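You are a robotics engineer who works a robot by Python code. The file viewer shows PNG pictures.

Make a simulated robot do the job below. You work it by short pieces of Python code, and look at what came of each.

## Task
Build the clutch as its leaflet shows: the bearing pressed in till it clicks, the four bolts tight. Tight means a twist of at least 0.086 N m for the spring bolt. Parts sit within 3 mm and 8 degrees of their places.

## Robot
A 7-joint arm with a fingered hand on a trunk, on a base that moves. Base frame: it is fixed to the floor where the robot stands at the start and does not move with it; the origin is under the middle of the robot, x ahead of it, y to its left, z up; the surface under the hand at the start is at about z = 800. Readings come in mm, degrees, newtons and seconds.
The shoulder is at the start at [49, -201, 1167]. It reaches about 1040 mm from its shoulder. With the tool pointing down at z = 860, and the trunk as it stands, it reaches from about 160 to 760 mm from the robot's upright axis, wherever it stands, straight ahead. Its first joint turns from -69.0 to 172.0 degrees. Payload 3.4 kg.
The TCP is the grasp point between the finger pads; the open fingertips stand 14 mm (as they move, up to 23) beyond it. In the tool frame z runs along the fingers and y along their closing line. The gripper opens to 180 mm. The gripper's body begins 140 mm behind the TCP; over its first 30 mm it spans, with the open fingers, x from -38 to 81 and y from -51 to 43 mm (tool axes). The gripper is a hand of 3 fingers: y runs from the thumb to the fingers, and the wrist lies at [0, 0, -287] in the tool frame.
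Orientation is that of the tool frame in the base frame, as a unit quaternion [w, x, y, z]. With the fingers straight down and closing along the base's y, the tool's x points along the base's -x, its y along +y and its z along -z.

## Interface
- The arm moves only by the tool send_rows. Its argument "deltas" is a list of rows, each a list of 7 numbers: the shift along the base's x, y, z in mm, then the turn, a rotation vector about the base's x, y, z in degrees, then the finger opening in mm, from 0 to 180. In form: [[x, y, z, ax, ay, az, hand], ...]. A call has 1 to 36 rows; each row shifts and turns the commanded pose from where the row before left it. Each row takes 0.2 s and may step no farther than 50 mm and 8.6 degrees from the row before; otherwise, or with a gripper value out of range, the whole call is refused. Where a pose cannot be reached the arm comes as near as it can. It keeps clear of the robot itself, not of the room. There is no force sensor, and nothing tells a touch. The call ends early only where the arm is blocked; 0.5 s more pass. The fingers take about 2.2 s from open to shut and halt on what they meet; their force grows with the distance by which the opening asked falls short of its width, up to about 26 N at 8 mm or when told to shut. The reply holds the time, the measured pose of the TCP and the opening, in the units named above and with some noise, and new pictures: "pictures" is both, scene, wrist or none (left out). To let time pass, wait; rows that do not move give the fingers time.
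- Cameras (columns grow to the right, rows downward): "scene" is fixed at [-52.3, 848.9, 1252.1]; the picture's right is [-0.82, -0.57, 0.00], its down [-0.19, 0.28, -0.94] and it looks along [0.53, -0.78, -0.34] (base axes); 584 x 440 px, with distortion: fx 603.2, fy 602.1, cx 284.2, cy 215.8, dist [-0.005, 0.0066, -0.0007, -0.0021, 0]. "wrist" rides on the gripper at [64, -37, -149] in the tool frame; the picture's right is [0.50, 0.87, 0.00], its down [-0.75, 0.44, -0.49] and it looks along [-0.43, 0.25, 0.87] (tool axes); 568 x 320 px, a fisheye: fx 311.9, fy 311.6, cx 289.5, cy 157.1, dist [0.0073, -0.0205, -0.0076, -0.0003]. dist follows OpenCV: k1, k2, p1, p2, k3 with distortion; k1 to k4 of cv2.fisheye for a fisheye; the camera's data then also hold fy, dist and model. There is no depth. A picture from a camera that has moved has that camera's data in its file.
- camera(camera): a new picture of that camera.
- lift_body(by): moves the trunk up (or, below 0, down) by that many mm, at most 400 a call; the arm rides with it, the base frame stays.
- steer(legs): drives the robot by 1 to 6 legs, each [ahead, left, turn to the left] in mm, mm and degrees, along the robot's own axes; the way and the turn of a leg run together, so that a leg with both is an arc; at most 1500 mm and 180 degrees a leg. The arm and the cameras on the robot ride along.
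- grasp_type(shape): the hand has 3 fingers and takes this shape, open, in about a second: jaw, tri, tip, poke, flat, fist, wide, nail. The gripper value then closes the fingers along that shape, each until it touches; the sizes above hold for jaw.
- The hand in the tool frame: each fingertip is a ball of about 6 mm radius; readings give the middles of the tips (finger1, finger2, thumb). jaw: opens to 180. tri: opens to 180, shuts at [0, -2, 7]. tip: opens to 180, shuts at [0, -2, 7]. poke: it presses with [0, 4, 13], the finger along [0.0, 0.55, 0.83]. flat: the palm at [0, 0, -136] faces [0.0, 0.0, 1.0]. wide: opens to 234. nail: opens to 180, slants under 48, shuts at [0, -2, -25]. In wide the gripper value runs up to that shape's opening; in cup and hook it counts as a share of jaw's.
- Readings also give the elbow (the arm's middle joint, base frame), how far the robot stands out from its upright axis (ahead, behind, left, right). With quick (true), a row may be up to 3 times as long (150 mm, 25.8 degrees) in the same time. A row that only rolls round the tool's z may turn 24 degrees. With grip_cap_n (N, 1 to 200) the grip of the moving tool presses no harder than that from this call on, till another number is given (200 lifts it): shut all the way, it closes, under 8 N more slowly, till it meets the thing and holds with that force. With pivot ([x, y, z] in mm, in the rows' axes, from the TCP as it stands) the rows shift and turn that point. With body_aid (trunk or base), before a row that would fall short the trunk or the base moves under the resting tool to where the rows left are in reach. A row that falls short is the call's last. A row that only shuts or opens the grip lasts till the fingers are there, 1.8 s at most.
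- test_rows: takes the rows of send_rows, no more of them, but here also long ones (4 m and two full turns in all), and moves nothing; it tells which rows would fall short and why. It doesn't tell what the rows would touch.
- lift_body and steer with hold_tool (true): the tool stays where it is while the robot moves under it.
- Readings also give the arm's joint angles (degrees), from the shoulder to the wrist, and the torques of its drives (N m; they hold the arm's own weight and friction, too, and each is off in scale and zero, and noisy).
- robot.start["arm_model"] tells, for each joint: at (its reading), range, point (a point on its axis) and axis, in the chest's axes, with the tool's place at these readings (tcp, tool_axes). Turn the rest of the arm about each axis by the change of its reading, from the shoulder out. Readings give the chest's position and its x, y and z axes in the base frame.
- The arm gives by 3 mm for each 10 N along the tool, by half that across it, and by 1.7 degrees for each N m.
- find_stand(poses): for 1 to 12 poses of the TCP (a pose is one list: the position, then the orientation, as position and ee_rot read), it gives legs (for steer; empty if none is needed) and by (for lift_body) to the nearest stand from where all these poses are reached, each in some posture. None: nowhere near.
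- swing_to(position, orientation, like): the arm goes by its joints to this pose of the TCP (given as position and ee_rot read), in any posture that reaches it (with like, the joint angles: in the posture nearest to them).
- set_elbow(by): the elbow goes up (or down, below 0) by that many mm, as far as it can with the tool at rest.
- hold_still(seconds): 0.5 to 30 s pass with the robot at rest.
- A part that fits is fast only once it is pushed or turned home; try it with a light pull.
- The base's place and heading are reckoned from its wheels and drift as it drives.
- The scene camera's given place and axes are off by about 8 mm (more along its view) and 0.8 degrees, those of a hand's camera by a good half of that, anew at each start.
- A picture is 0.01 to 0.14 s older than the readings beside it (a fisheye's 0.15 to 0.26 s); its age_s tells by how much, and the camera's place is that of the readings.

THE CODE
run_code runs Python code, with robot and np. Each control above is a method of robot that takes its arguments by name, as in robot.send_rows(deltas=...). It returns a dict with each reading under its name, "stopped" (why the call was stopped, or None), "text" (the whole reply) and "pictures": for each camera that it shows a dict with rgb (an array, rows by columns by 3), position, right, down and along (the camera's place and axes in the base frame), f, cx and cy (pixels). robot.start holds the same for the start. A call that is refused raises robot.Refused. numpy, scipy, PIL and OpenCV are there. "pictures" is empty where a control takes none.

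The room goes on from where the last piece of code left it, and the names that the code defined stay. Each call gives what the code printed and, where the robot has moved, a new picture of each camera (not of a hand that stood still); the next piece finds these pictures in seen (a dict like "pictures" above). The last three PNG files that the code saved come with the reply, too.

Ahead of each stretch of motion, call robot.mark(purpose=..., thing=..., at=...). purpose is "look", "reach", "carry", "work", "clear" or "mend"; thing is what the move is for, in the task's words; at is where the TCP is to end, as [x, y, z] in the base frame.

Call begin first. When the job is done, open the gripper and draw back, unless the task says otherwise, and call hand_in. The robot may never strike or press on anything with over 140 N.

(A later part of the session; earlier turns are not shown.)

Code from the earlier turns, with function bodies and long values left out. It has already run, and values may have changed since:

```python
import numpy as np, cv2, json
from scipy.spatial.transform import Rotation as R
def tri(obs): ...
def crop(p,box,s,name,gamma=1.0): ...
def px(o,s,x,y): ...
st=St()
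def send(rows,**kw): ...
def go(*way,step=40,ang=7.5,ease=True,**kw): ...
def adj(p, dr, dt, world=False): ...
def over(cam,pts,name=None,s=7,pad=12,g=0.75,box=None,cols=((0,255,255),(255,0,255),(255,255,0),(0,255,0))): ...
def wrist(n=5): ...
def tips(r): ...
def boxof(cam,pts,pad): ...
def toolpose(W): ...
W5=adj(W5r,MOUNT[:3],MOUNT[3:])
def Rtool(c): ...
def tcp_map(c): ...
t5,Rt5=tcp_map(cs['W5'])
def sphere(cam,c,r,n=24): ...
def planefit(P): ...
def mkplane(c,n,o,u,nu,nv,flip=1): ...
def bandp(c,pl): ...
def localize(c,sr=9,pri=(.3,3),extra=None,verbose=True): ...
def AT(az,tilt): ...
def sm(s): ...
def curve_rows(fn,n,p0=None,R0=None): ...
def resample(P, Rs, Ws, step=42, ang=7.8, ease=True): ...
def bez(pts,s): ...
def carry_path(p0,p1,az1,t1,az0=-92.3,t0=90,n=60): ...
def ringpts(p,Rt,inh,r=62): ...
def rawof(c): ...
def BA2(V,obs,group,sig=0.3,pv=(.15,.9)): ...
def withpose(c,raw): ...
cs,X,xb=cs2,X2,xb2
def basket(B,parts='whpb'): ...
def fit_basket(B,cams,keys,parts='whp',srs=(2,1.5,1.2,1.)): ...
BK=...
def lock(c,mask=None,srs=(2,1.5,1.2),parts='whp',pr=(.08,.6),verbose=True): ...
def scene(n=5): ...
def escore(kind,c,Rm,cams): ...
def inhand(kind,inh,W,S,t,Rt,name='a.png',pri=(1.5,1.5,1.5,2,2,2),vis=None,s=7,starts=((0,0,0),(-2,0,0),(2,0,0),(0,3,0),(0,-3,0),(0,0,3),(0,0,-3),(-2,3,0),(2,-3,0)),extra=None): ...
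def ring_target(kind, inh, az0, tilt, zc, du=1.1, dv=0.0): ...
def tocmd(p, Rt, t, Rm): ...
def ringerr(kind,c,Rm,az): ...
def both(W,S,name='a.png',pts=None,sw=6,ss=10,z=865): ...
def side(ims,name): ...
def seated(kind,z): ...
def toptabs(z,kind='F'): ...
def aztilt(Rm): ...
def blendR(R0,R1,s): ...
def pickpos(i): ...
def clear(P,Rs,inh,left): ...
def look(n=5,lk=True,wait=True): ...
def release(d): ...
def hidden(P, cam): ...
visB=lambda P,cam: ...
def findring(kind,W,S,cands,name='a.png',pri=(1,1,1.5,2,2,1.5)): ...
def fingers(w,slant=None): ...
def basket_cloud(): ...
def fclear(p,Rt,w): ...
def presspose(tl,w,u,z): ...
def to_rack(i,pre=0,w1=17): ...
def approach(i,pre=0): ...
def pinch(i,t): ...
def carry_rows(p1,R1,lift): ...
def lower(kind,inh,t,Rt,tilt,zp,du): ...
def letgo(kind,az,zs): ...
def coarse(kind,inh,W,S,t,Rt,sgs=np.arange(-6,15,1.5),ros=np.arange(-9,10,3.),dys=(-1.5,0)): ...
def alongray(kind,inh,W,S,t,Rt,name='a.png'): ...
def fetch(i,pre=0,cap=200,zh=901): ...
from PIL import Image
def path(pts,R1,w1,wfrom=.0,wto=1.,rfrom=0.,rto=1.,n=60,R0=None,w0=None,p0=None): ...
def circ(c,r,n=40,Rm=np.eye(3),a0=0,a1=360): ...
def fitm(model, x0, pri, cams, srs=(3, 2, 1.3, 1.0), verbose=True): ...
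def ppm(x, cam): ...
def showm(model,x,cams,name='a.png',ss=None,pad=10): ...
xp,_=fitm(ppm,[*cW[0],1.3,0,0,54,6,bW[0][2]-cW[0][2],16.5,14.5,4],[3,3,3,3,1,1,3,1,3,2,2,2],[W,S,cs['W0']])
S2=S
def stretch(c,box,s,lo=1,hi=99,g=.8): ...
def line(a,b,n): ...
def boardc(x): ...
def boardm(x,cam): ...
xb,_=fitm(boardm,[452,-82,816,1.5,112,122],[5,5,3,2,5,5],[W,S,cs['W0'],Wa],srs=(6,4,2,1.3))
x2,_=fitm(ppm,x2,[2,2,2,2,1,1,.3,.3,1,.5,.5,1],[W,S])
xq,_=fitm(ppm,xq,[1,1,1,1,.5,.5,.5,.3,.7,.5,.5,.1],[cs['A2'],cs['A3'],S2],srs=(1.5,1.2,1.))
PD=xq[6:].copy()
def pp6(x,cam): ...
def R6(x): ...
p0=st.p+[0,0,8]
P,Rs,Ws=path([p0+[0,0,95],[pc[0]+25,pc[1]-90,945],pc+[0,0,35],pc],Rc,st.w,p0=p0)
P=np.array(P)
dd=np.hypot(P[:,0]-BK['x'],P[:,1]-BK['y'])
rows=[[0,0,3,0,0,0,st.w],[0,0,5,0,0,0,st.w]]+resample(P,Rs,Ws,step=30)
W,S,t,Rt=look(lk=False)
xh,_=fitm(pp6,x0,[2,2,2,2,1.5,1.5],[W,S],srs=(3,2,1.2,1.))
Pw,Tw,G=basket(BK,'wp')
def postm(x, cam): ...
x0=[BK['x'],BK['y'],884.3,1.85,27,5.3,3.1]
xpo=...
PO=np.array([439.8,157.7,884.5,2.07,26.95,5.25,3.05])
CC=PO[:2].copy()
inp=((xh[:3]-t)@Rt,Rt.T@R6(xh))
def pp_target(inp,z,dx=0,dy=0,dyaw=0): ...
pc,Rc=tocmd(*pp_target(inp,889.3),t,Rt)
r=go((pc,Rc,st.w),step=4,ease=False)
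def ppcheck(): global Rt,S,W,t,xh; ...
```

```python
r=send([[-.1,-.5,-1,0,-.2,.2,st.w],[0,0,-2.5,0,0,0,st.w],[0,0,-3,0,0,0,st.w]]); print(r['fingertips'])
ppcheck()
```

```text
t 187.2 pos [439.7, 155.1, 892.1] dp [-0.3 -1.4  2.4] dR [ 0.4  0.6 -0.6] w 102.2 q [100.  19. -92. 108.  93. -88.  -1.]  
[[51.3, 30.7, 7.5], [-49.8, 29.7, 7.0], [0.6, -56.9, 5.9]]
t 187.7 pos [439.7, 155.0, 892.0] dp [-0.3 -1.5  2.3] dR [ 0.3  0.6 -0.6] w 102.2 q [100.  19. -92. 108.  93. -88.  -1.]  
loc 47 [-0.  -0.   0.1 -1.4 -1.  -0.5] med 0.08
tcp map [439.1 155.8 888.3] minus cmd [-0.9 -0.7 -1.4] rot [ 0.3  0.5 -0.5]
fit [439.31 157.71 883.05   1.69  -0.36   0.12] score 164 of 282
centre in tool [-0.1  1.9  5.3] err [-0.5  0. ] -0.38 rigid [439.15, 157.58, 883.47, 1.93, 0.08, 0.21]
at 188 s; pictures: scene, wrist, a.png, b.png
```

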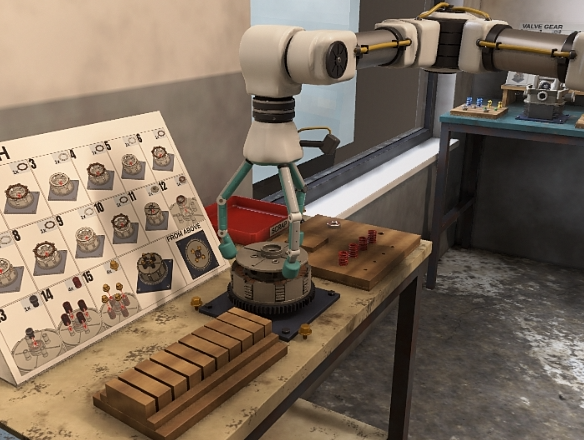

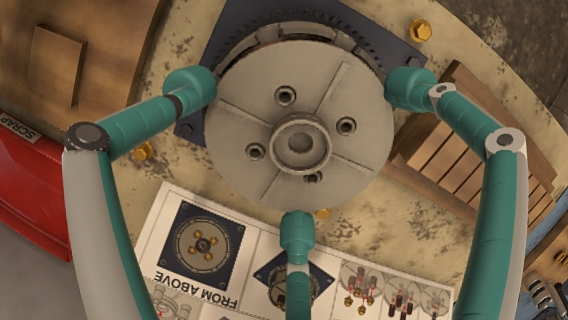

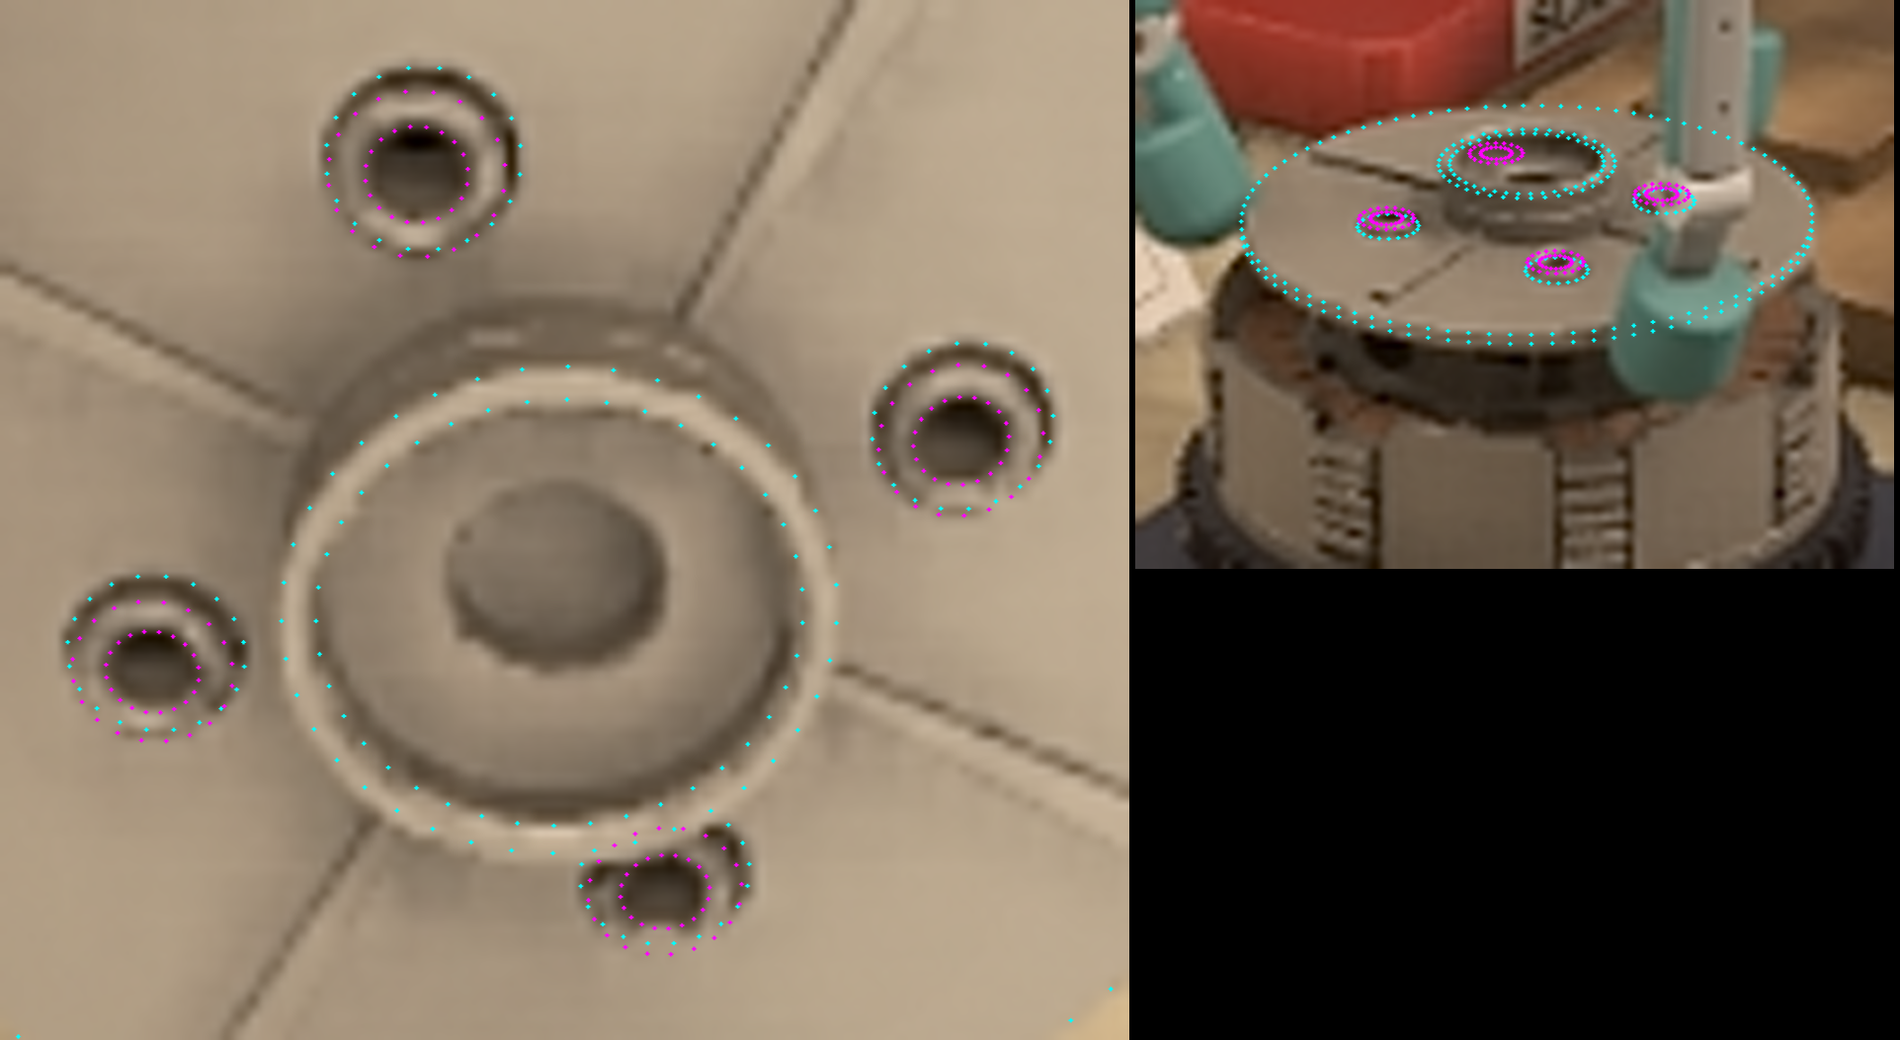

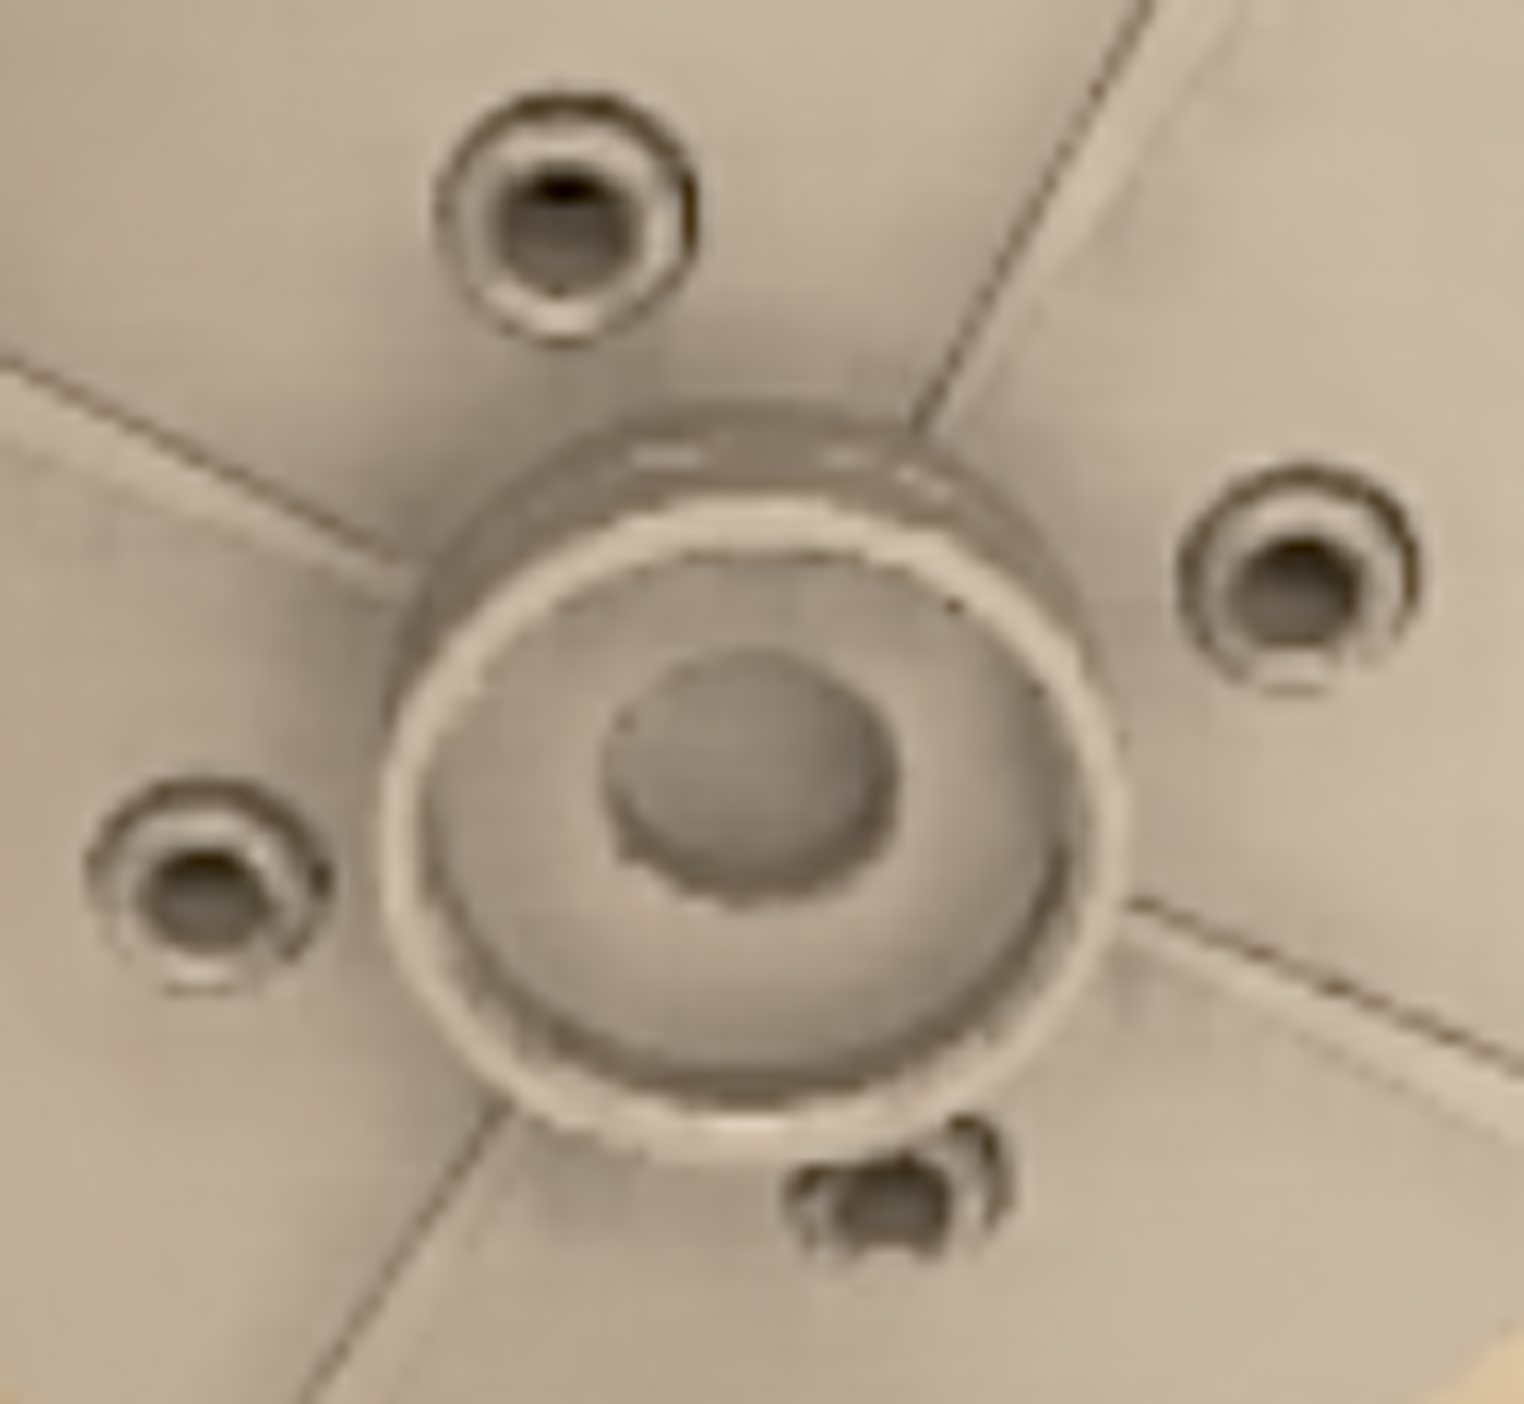

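```python
r=send([[.2,0,-3,0,0,0,st.w],[.1,0,-3.5,0,0,0,st.w],[0,0,-3,0,0,0,st.w],[0,0,0,0,0,0,st.w]])
robot.mark(purpose='clear',thing='pressure plate',at=list(map(float,st.p+[0,0,25])))
r=send([[0,0,0,0,0,0,116],[0,0,0,0,0,0,116]]); print(r['fingertips'])
W,S,t,Rt=look(lk=False)
xs,_=max((fitm(pp6,[*CC,z,2,0,0],[1,1,2,1,2,2],[W,S],srs=(3,2,1.2,1.)) for z in(860,862,865,870)),key=lambda o:o[1]); print(xs)
side([over(c,[pp6(xs,c)[0][pp6(xs,c)[2]>0],postm(PO,c)[0]],s=s_,box=b) for c,s_,b in((W,4.5,(195,10,405,215)),(S,9,(222,232,322,310)))],'a.png')
```

```text
t 188.7 pos [440.2, 154.4, 882.2] dp [-0.1 -2.1  2. ] dR [ 0.3  0.5 -0.6] w 102.2 q [ 99.  19. -92. 108.  92. -87.  -1.]  
t 190.1 pos [439.0, 155.0, 882.1] dp [-1.3 -1.5  1.9] dR [ 0.3  0.6 -0.6] w 115.6 q [ 99.  19. -92. 108.  92. -87.  -1.]  
[[55.3, 32.1, 7.5], [-55.3, 32.7, 8.0], [0.2, -63.9, 6.8]]
t 190.6 pos [439.0, 155.0, 882.0] dp [-1.3 -1.5  1.8] dR [ 0.3  0.6 -0.6] w 115.6 q [ 99.  19. -92. 108.  92. -87.  -1.]  
loc 44 [-0.   0.  -0.  -2.7 -1.7  0.6] med 0.08
tcp map [439.4 156.6 879. ] minus cmd [-1.   0.1 -1.2] rot [ 0.2  0.6 -0.6]
fit [439.18 157.17 863.04  -0.26   1.07   1.27] score 104 of 212
fit [439.99 158.12 863.95   2.16   0.19   0.26] score 174 of 292
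fit [439.98 158.11 863.97   2.16   0.17   0.28] score 174 of 293
fit [440.28 158.1  868.63   1.38  -1.     0.95] score 77 of 166
[440.  158.1 864.    2.2   0.2   0.3]
at 191 s; pictures: scene, wrist, a.png
```

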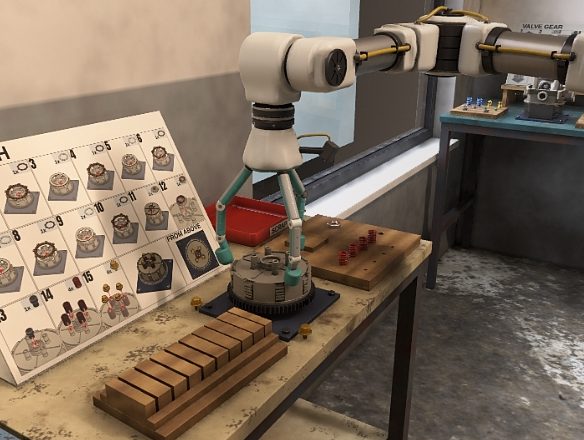

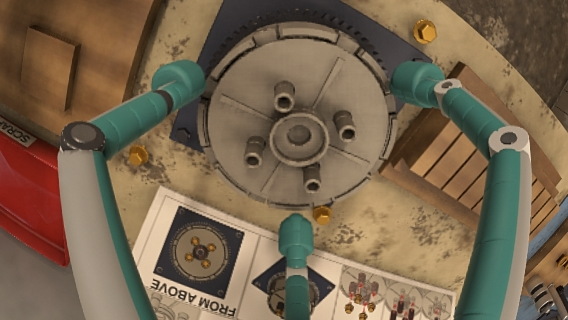

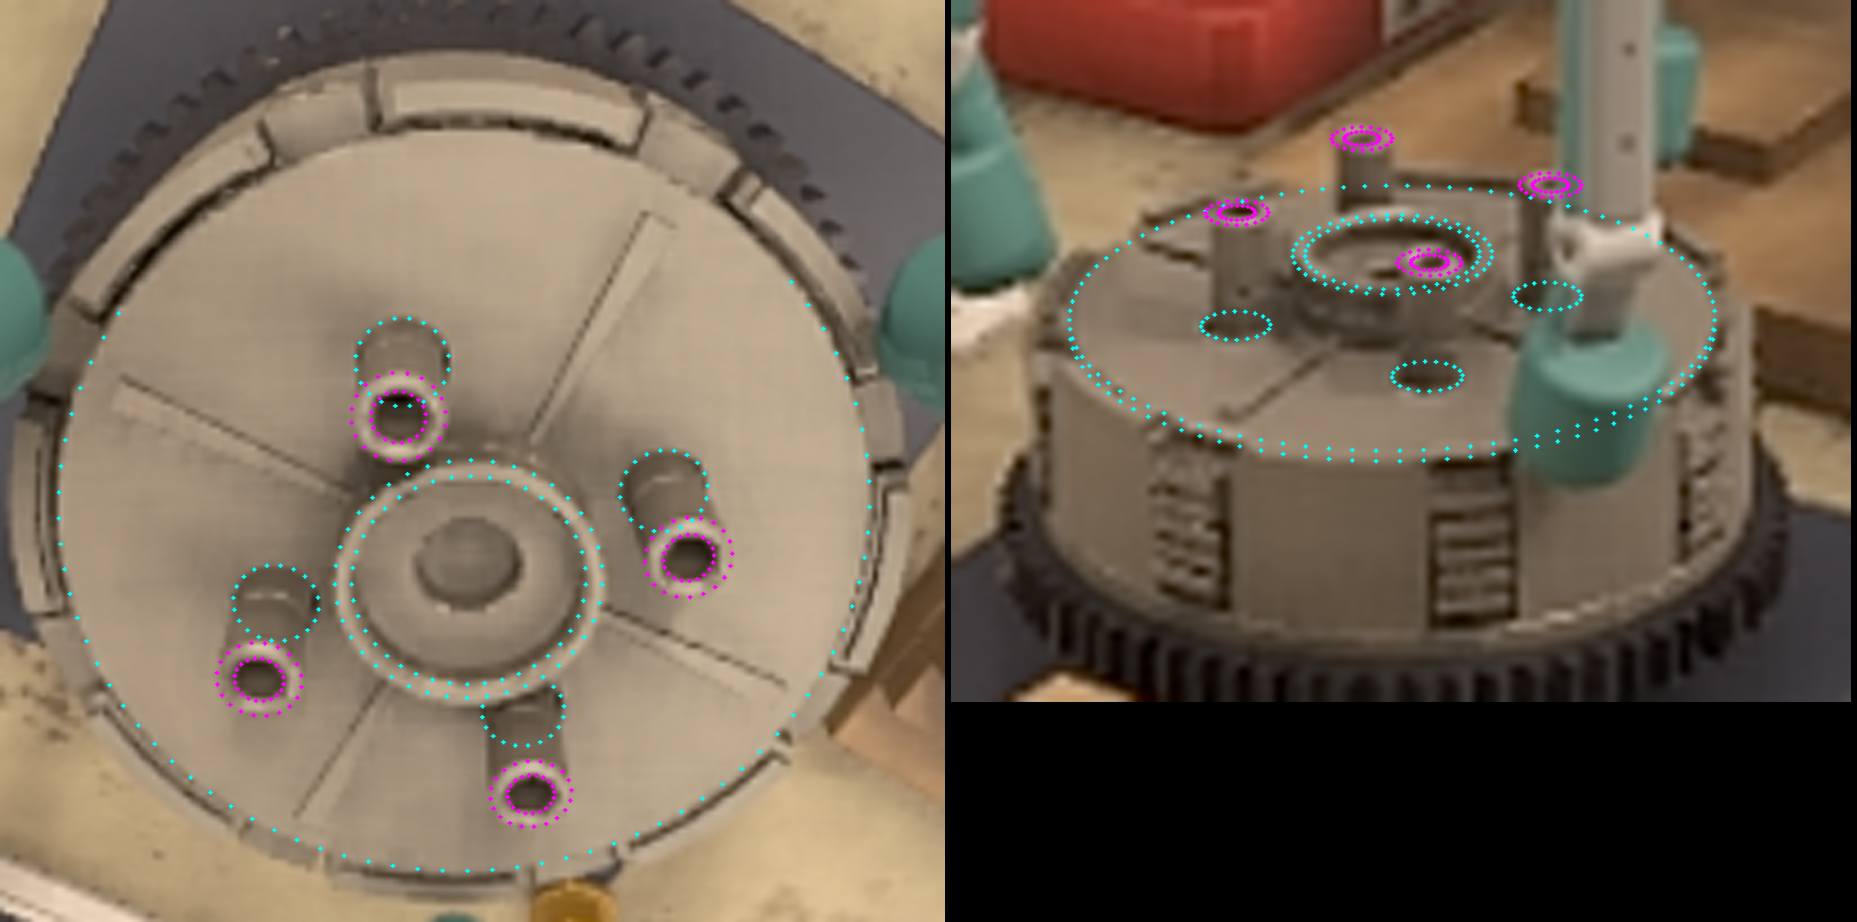

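```python
cs['A4']=W; S4=S
def cylm(x,cam,n=36):
    # upright ring: cx,cy,ztop,ro,ri,h
    e=cam['position']-x[:3]; dh=np.hypot(*e[:2]); eh=e[:2]/dh; P=[];T=[];V=[]
    p,t_=circ(x[:3],x[3],n); near=(p-x[:3])[:,:2]@eh>0; P+=[p];T+=[t_];V+=[np.ones(n)]
    p,t_=circ(x[:3],x[4],n//2); P+=[p];T+=[t_];V+=[np.ones(n//2)]
    p,t_=circ(x[:3]-[0,0,x[5]],x[3],n); P+=[p];T+=[t_];V+=[((p-x[:3])[:,:2]@eh>.3*x[3])*1.]
    return np.vstack(P),np.vstack(T),np.concatenate(V)
b0=tri([(cs['A2'],px((70,0),5.3,580,152)),(cs['A3'],np.array([130,55.])),(S2,px((240,195),9.5,888,270))]); print(b0)
xbr,_=fitm(cylm,[*b0[0],13.5,6,8],[2,2,2,1,1,2],[cs['A2'],cs['A3'],S2],srs=(2,1.5,1.2,1))
showm(cylm,xbr,[cs['A2'],cs['A3'],S2],ss=(12,9,16),pad=8)
side([stretch(cs['A4'],(262,105,337,175),13),stretch(S4,(250,245,292,280),22)],'b.png')
```

```text
(array([ 504.8, -156.1,  824.1]), [array([-0.5,  0.5]), array([0.9, 1.2]), array([0.6, 0.1])])
fit [ 504.75 -156.22  823.44   13.7     6.32    6.29] score 95 of 137
at 191 s; pictures: a.png, b.png
```

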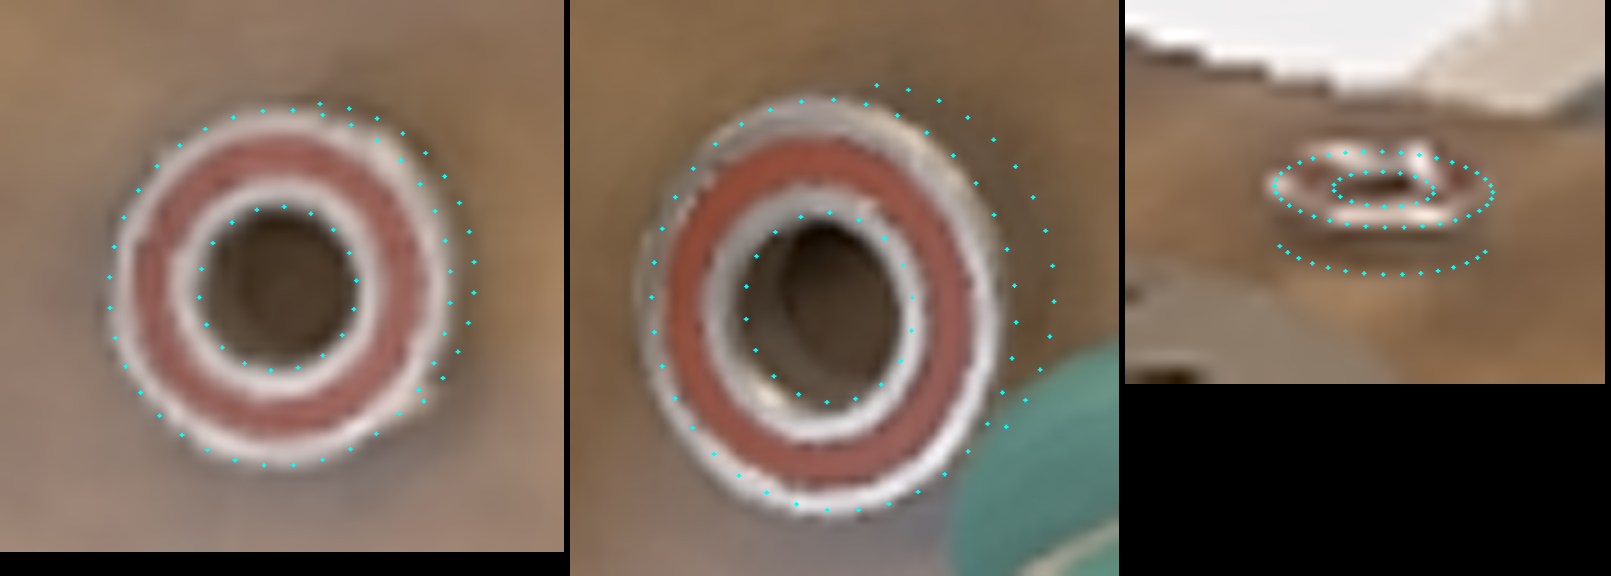

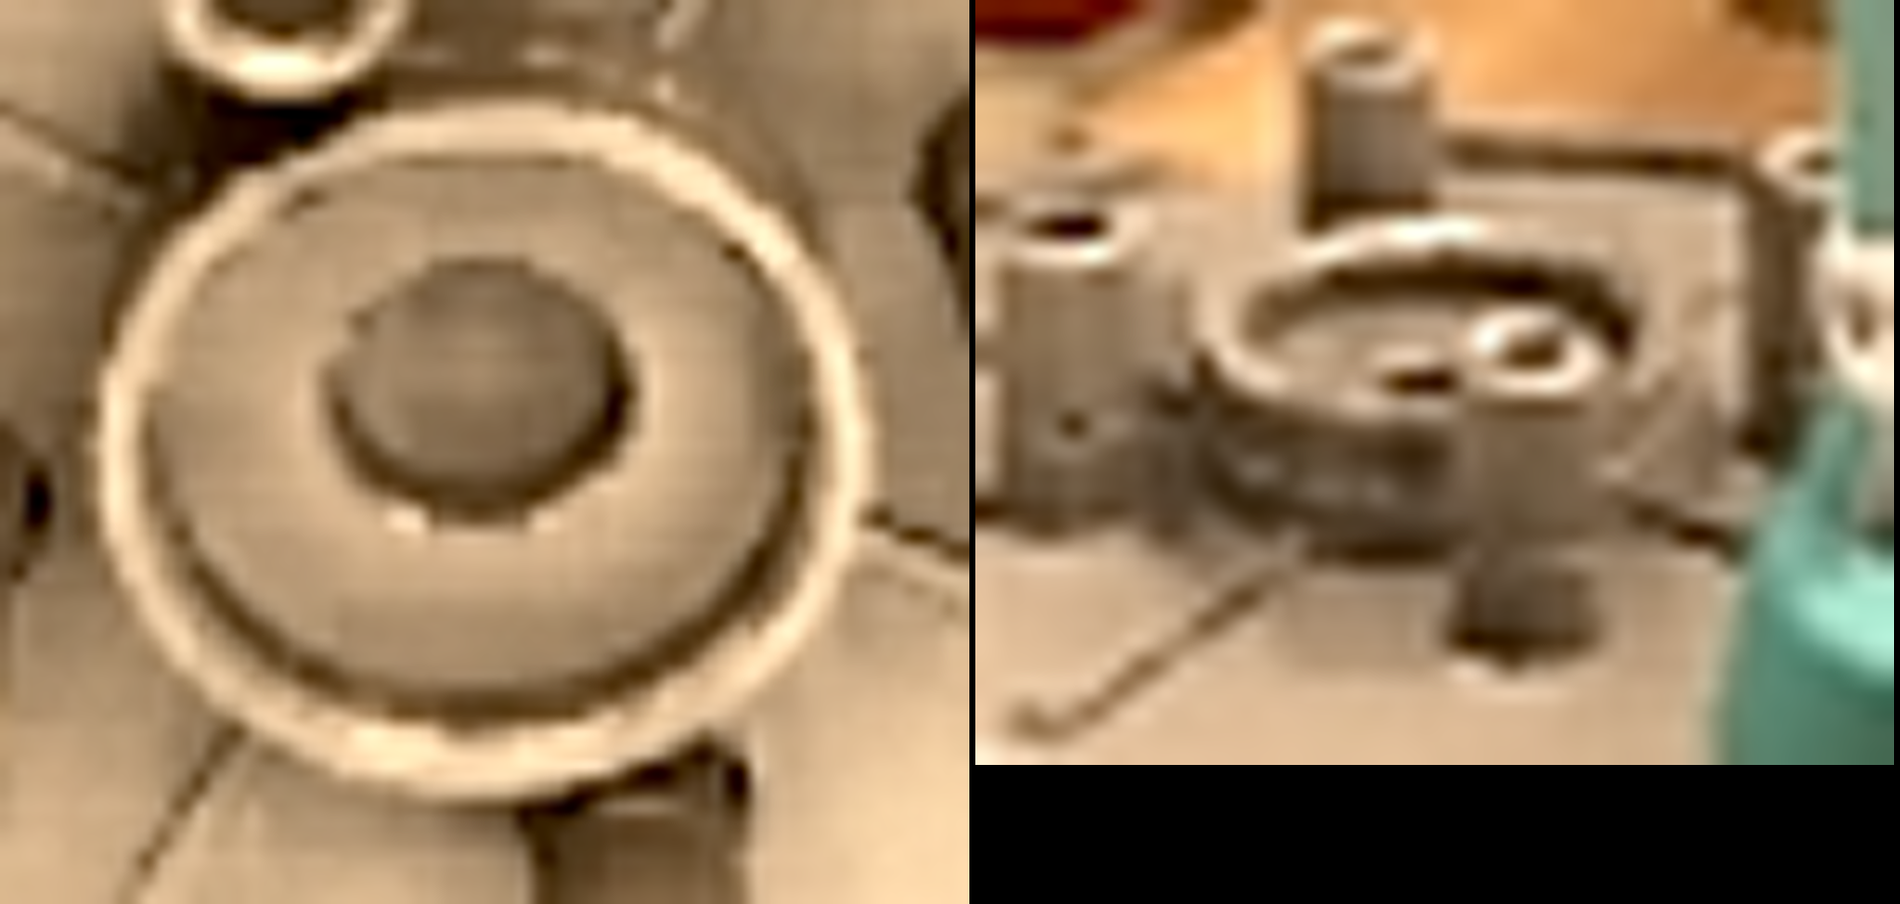

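```python
def bossm(x,cam):
    a,ta=circ(x[:3],x[3],48); b,tb=circ(x[:3],x[4],48); return np.vstack([a,b]),np.vstack([ta,tb]),np.ones(96)
xbo,_=fitm(bossm,[440,158.1,875.3,16.9,14.5],[1,1,1,.5,.5],[cs['A4'],S4],srs=(1.5,1.2,1))
POSTS=np.array([[PO[0]+PO[4]*np.cos(a),PO[1]+PO[4]*np.sin(a)] for a in np.radians(PO[3]+45+90*np.arange(4))]); print(POSTS)
def cyl_d(q,c,r,ztop):
    h=np.hypot(q[:,0]-c[0],q[:,1]-c[1])-r; v=q[:,2]-ztop
    return np.where((h>0)&(v>0),np.hypot(h,v),np.maximum(h,v))
def fing(rs,slant=43):
    out=[]
    for a,r_ in zip((30,150,270),rs):
        e=np.array([np.cos(np.radians(a)),np.sin(np.radians(a)),0]); sl=np.radians(slant); out.append(np.array([e*r_+[0,0,7]+s_*(e*np.sin(sl)-np.array([0,0,np.cos(sl)])) for s_ in np.arange(0,38,.5)]))
    return out
for yc in(0,5,7,9):
    rr=[r_ for r_ in np.arange(15,30,.05) if np.hypot(.866*r_,.5*r_-yc)>19.7][0]
    for op in(0,2.5):
        Rt_=AT(-88,90); p=np.array([*CC,881+7])-Rt_@[0,yc,0]
        print(yc,op,round(rr,1),[round(min(cyl_d(f@Rt_.T+p,c,5.25,884.5).min() for c in POSTS)-6,1) for f in fing((rr+op,rr+op,19.7-yc+op))])
YC=8.
Rb=AT(-88,90); pb=np.array([xbr[0],xbr[1],829.4])-Rb@[0,YC,0]; pc,Rc=tocmd(pb,Rb,t,Rt)
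robot.mark(purpose='reach',thing='bearing',at=list(map(float,pc)))
p0=st.p+[0,0,10]
P,Rs,Ws=path([p0+[0,0,55],[pc[0]-10,pc[1]+70,925],pc+[0,0,55],pc+[0,0,28]],Rc,46,wfrom=.15,wto=.9,p0=p0)
rows=[[0,0,10,0,0,0,st.w]]+resample(P,Rs,Ws,step=40); print(len(rows),robot.test_rows(deltas=rows)['text'][:30])
r=send(rows)
W,S,t,Rt=look(lk=False); cs['A5']=W
Image.fromarray(crop(W,(100,0,440,320),5.5,None,.75)).save('a.png')
```

```text
fit [440.6  158.58 874.37  16.99  15.16] score 96 of 151
[[458.2 177.4]
 [420.1 176.1]
 [421.4 138. ]
 [459.5 139.3]]
0 0 19.8 [np.float64(-3.8), np.float64(-3.7), np.float64(7.8)]
0 2.5 19.8 [np.float64(-4.3), np.float64(-4.2), np.float64(8.0)]
5 0 21.8 [np.float64(0.4), np.float64(0.4), np.float64(7.8)]
5 2.5 21.8 [np.float64(0.1), np.float64(0.1), np.float64(8.0)]
7 0 22.3 [np.float64(2.2), np.float64(2.2), np.float64(7.8)]
7 2.5 22.3 [np.float64(1.8), np.float64(1.9), np.float64(8.0)]
9 0 22.6 [np.float64(4.0), np.float64(4.0), np.float64(7.8)]
9 2.5 22.6 [np.float64(3.6), np.float64(3.7), np.float64(8.0)]
12 every row is in reach
fingerti
t 193.6 pos [506.7, -167.1, 861.5] dp [ 0.7 -2.8  2.9] dR [ 0.3  0.  -0.4] w 46.4 q [ 96.  52. -93. 106.  89. -87. -39.]  
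t 194.1 pos [506.7, -166.8, 861.5] dp [ 0.7 -2.5  2.9] dR [ 0.3  0.  -0.4] w 47.0 q [ 96.  52. -93. 106.  89. -87. -39.]  
loc 15 [ 0.1  0.   0.  -1.5 -0.6 -1.4] med 0.08
tcp map [ 507.1 -164.4  854.9] minus cmd [ 1.1 -0.1 -3.7] rot [ 0.4  0.1 -0.2]
at 194 s; pictures: scene, wrist, a.png
```

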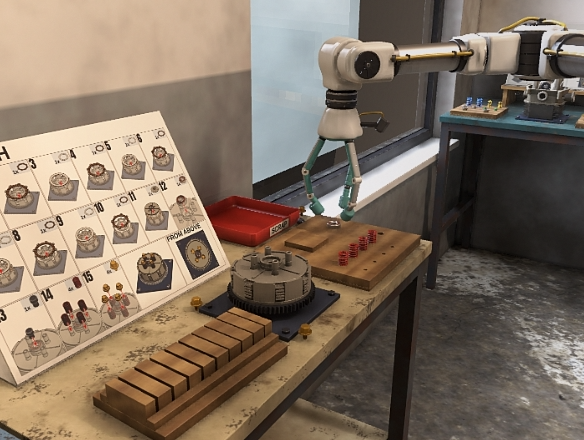

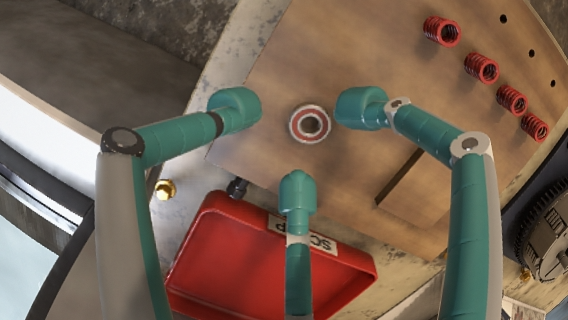

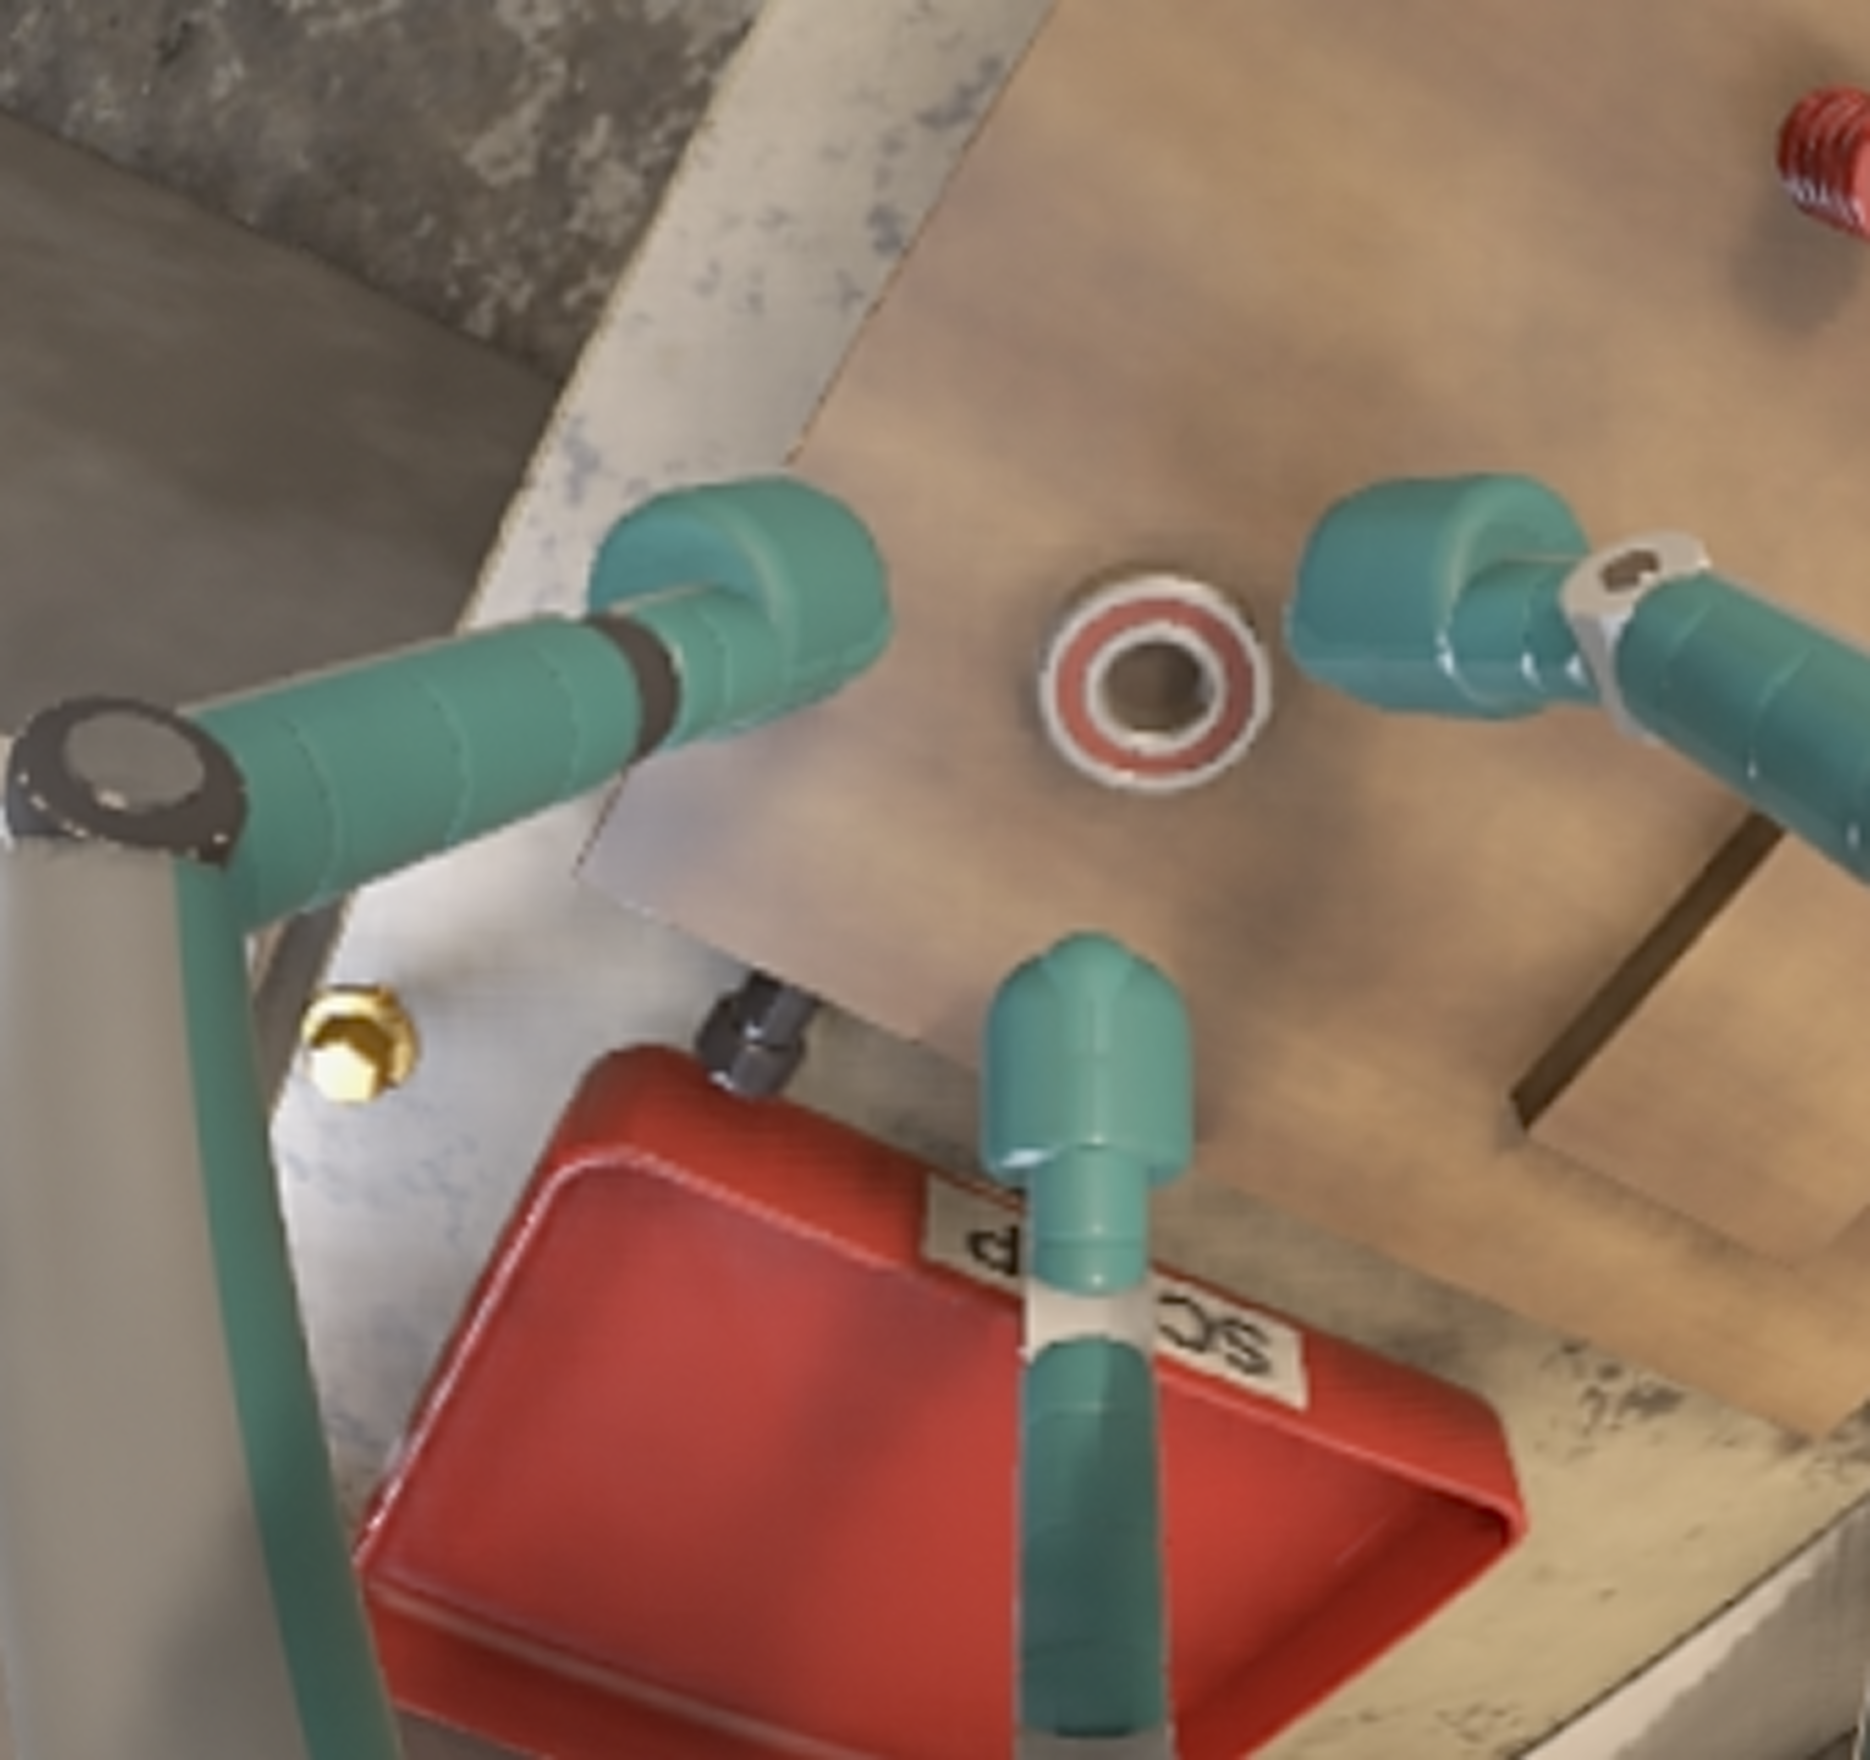

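```python
def brgm(x,cam,rs=(14,6,8.4,11.8)):
    o=[circ(x[:3],r_,int(r_*3)) for r_ in rs]; return np.vstack([a for a,b in o]),np.vstack([b for a,b in o]),np.ones(sum(len(a) for a,b in o))
def brgm2(x,cam): return brgm(x,cam,x[3:7])
xg,_=fitm(brgm2,[504.75,-156.2,823.4,14,6,8.4,11.8],[1,1,.3,.5,.5,.5,.5],[cs['A2'],cs['A3']],srs=(1.5,1.,1.)); BR=xg[3:7].copy()
xb=np.array([453,-89.3,815.4,2.0,114.6,120.7]); xb,_=fitm(boardm,xb,[2,2,.3,1,2,2],[cs['A2'],cs['A3'],cs['A4'],cs['W0'],S2],srs=(2.5,2,1.3))
sp0=[tri([(cs['A5'],np.array(a,float)),(S2,px((240,195),9.5,*b))])[0] for a,b in(((543,131),(985,548)),((521,105),(1078,472)),((490,72),(1172,410)),((449,34),(1260,345)))]; print(np.array(sp0))
def sprm(x,cam):
    o=[circ([x[0]+k*x[2],x[1]+k*x[3],x[4]],r_,24) for k in range(4) for r_ in x[5:7]]; return np.vstack([a for a,b in o]),np.vstack([b for a,b in o]),np.ones(24*8)
def withcam(model,x,cam,d):
    P,T,v=model(x,cam); Q=R.from_rotvec(np.radians(d[:3])).as_matrix(); return (P-cam['position']-d[3:])@Q+cam['position'],T@Q,v
def tie(c,models,pri=(.25,2.5),srs=(3,2,1.3,1)):
    def m(d,cam):
        o=[withcam(mo,x,cam,d) for mo,x in models]; return [np.concatenate([q[i] for q in o]) for i in range(3)]
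    d,_=fitm(m,np.zeros(6),np.repeat(pri,3),[c],srs=srs); return adj(c,d[:3],d[3:],True)
W5=tie(cs['A5'],[(brgm2,xg),(boardm,xb)]); t5,Rt5=tcp_map(W5); print(t5,t5-st.p)
xsp,_=fitm(sprm,[sp0[0][0],sp0[0][1],(sp0[3][0]-sp0[0][0])/3,(sp0[3][1]-sp0[0][1])/3,np.mean(sp0,0)[2],8.3,5.7],[2,2,1,1,2,.5,.5],[W5,cs['A2'],cs['A3'],cs['W0']],srs=(3,2,1.3,1))
side([over(c,[brgm2(xg,c)[0],boardm(xb,c)[0],sprm(xsp,c)[0]],s=s_,box=b) for c,s_,b in((W5,3.2,(180,0,568,290)),(S2,5,(270,205,430,290)))],'a.png')
```

```text
Traceback (most recent call last):
  File "code92", line 4, in <module>
    xg,_=fitm(brgm2,[504.75,-156.2,823.4,14,6,8.4,11.8],[1,1,.3,.5,.5,.5,.5],[cs['A2'],cs['A3']],srs=(1.5,1.,1.)); BR=xg[3:7].copy()
         ~~~~^^^^^^^^^^^^^^^^^^^^^^^^^^^^^^^^^^^^^^^^^^^^^^^^^^^^^^^^^^^^^^^^^^^^^^^^^^^^^^^^^^^^^^^^^^^^^^^^^^^^
  File "code80", line 11, in fitm
    rr=least_squares(f,x,loss='cauchy',f_scale=.35,max_nfev=20); x=rr.x
  File "code80", line 10, in f
    def f(x): return np.concatenate([(x-x0)/pri*.4]+[((proj(c,model(x,c)[0])-tg)*n).sum(1)*w for c,(tg,n,w) in zip(cams,sn)])
                                                       ~~~~~~~~~~~~~~~~~~~~~^~~
ValueError: operands could not be broadcast together with shapes (118,2) (120,2)
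at 194 s; pictures: none, as the robot has not moved
```

```python
def brgm(x,cam,rs=(14,6,8.4,11.8)):
    o=[circ(x[:3],r_,n) for r_,n in zip(rs,(40,20,26,36))]; return np.vstack([a for a,b in o]),np.vstack([b for a,b in o]),np.ones(122)
def brgm2(x,cam): return brgm(x,cam,x[3:7])
xg,_=fitm(brgm2,[504.75,-156.2,823.4,14,6,8.4,11.8],[1,1,.3,.5,.5,.5,.5],[cs['A2'],cs['A3']],srs=(1.5,1.,1.)); BR=xg[3:7].copy()
xb=np.array([453,-89.3,815.4,2.0,114.6,120.7]); xb,_=fitm(boardm,xb,[2,2,.3,1,2,2],[cs['A2'],cs['A3'],cs['A4'],cs['W0'],S2],srs=(2.5,2,1.3))
sp0=[tri([(cs['A5'],np.array(a,float)),(S2,px((240,195),9.5,*b))])[0] for a,b in(((543,131),(985,548)),((521,105),(1078,472)),((490,72),(1172,410)),((449,34),(1260,345)))]; print(np.array(sp0))
def sprm(x,cam):
    o=[circ([x[0]+k*x[2],x[1]+k*x[3],x[4]],r_,24) for k in range(4) for r_ in x[5:7]]; return np.vstack([a for a,b in o]),np.vstack([b for a,b in o]),np.ones(24*8)
def withcam(model,x,cam,d):
    P,T,v=model(x,cam); Q=R.from_rotvec(np.radians(d[:3])).as_matrix(); return (P-cam['position']-d[3:])@Q+cam['position'],T@Q,v
def tie(c,models,pri=(.25,2.5),srs=(3,2,1.3,1)):
    def m(d,cam):
        o=[withcam(mo,x,cam,d) for mo,x in models]; return [np.concatenate([q[i] for q in o]) for i in range(3)]
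    d,_=fitm(m,np.zeros(6),np.repeat(pri,3),[c],srs=srs); return adj(c,d[:3],d[3:],True)
W5=tie(cs['A5'],[(brgm2,xg),(boardm,xb)]); t5,Rt5=tcp_map(W5); print(t5,t5-st.p)
xsp,_=fitm(sprm,[sp0[0][0],sp0[0][1],(sp0[3][0]-sp0[0][0])/3,(sp0[3][1]-sp0[0][1])/3,np.mean(sp0,0)[2],8.3,5.7],[2,2,1,1,2,.5,.5],[W5,cs['A2'],cs['A3'],cs['W0']],srs=(3,2,1.3,1))
side([over(c,[brgm2(xg,c)[0],boardm(xb,c)[0],sprm(xsp,c)[0]],s=s_,box=b) for c,s_,b in((W5,3.2,(180,0,568,290)),(S2,4.5,(270,205,430,290)))],'a.png')
```

```text
fit [ 503.4  -154.92  828.49   13.49    6.21    8.31   11.43] score 170 of 231
fit [452.23 -87.31 817.32   1.78 115.15 119.79] score 120 of 176
[[ 401.4   -4.8  838.6]
 [ 403.6  -44.6  839.5]
 [ 404.9  -84.6  838.6]
 [ 406.5 -124.9  838.8]]
fit [ 0.45  0.11 -0.16  0.97 -0.94 -2.05] score 50 of 94
[ 507.9 -164.3  853.1] [ 1.9 -0.  -5.5]
fit [401.42  -4.83   1.55 -40.2  839.     8.31   5.73] score 135 of 227
at 194 s; pictures: a.png
```

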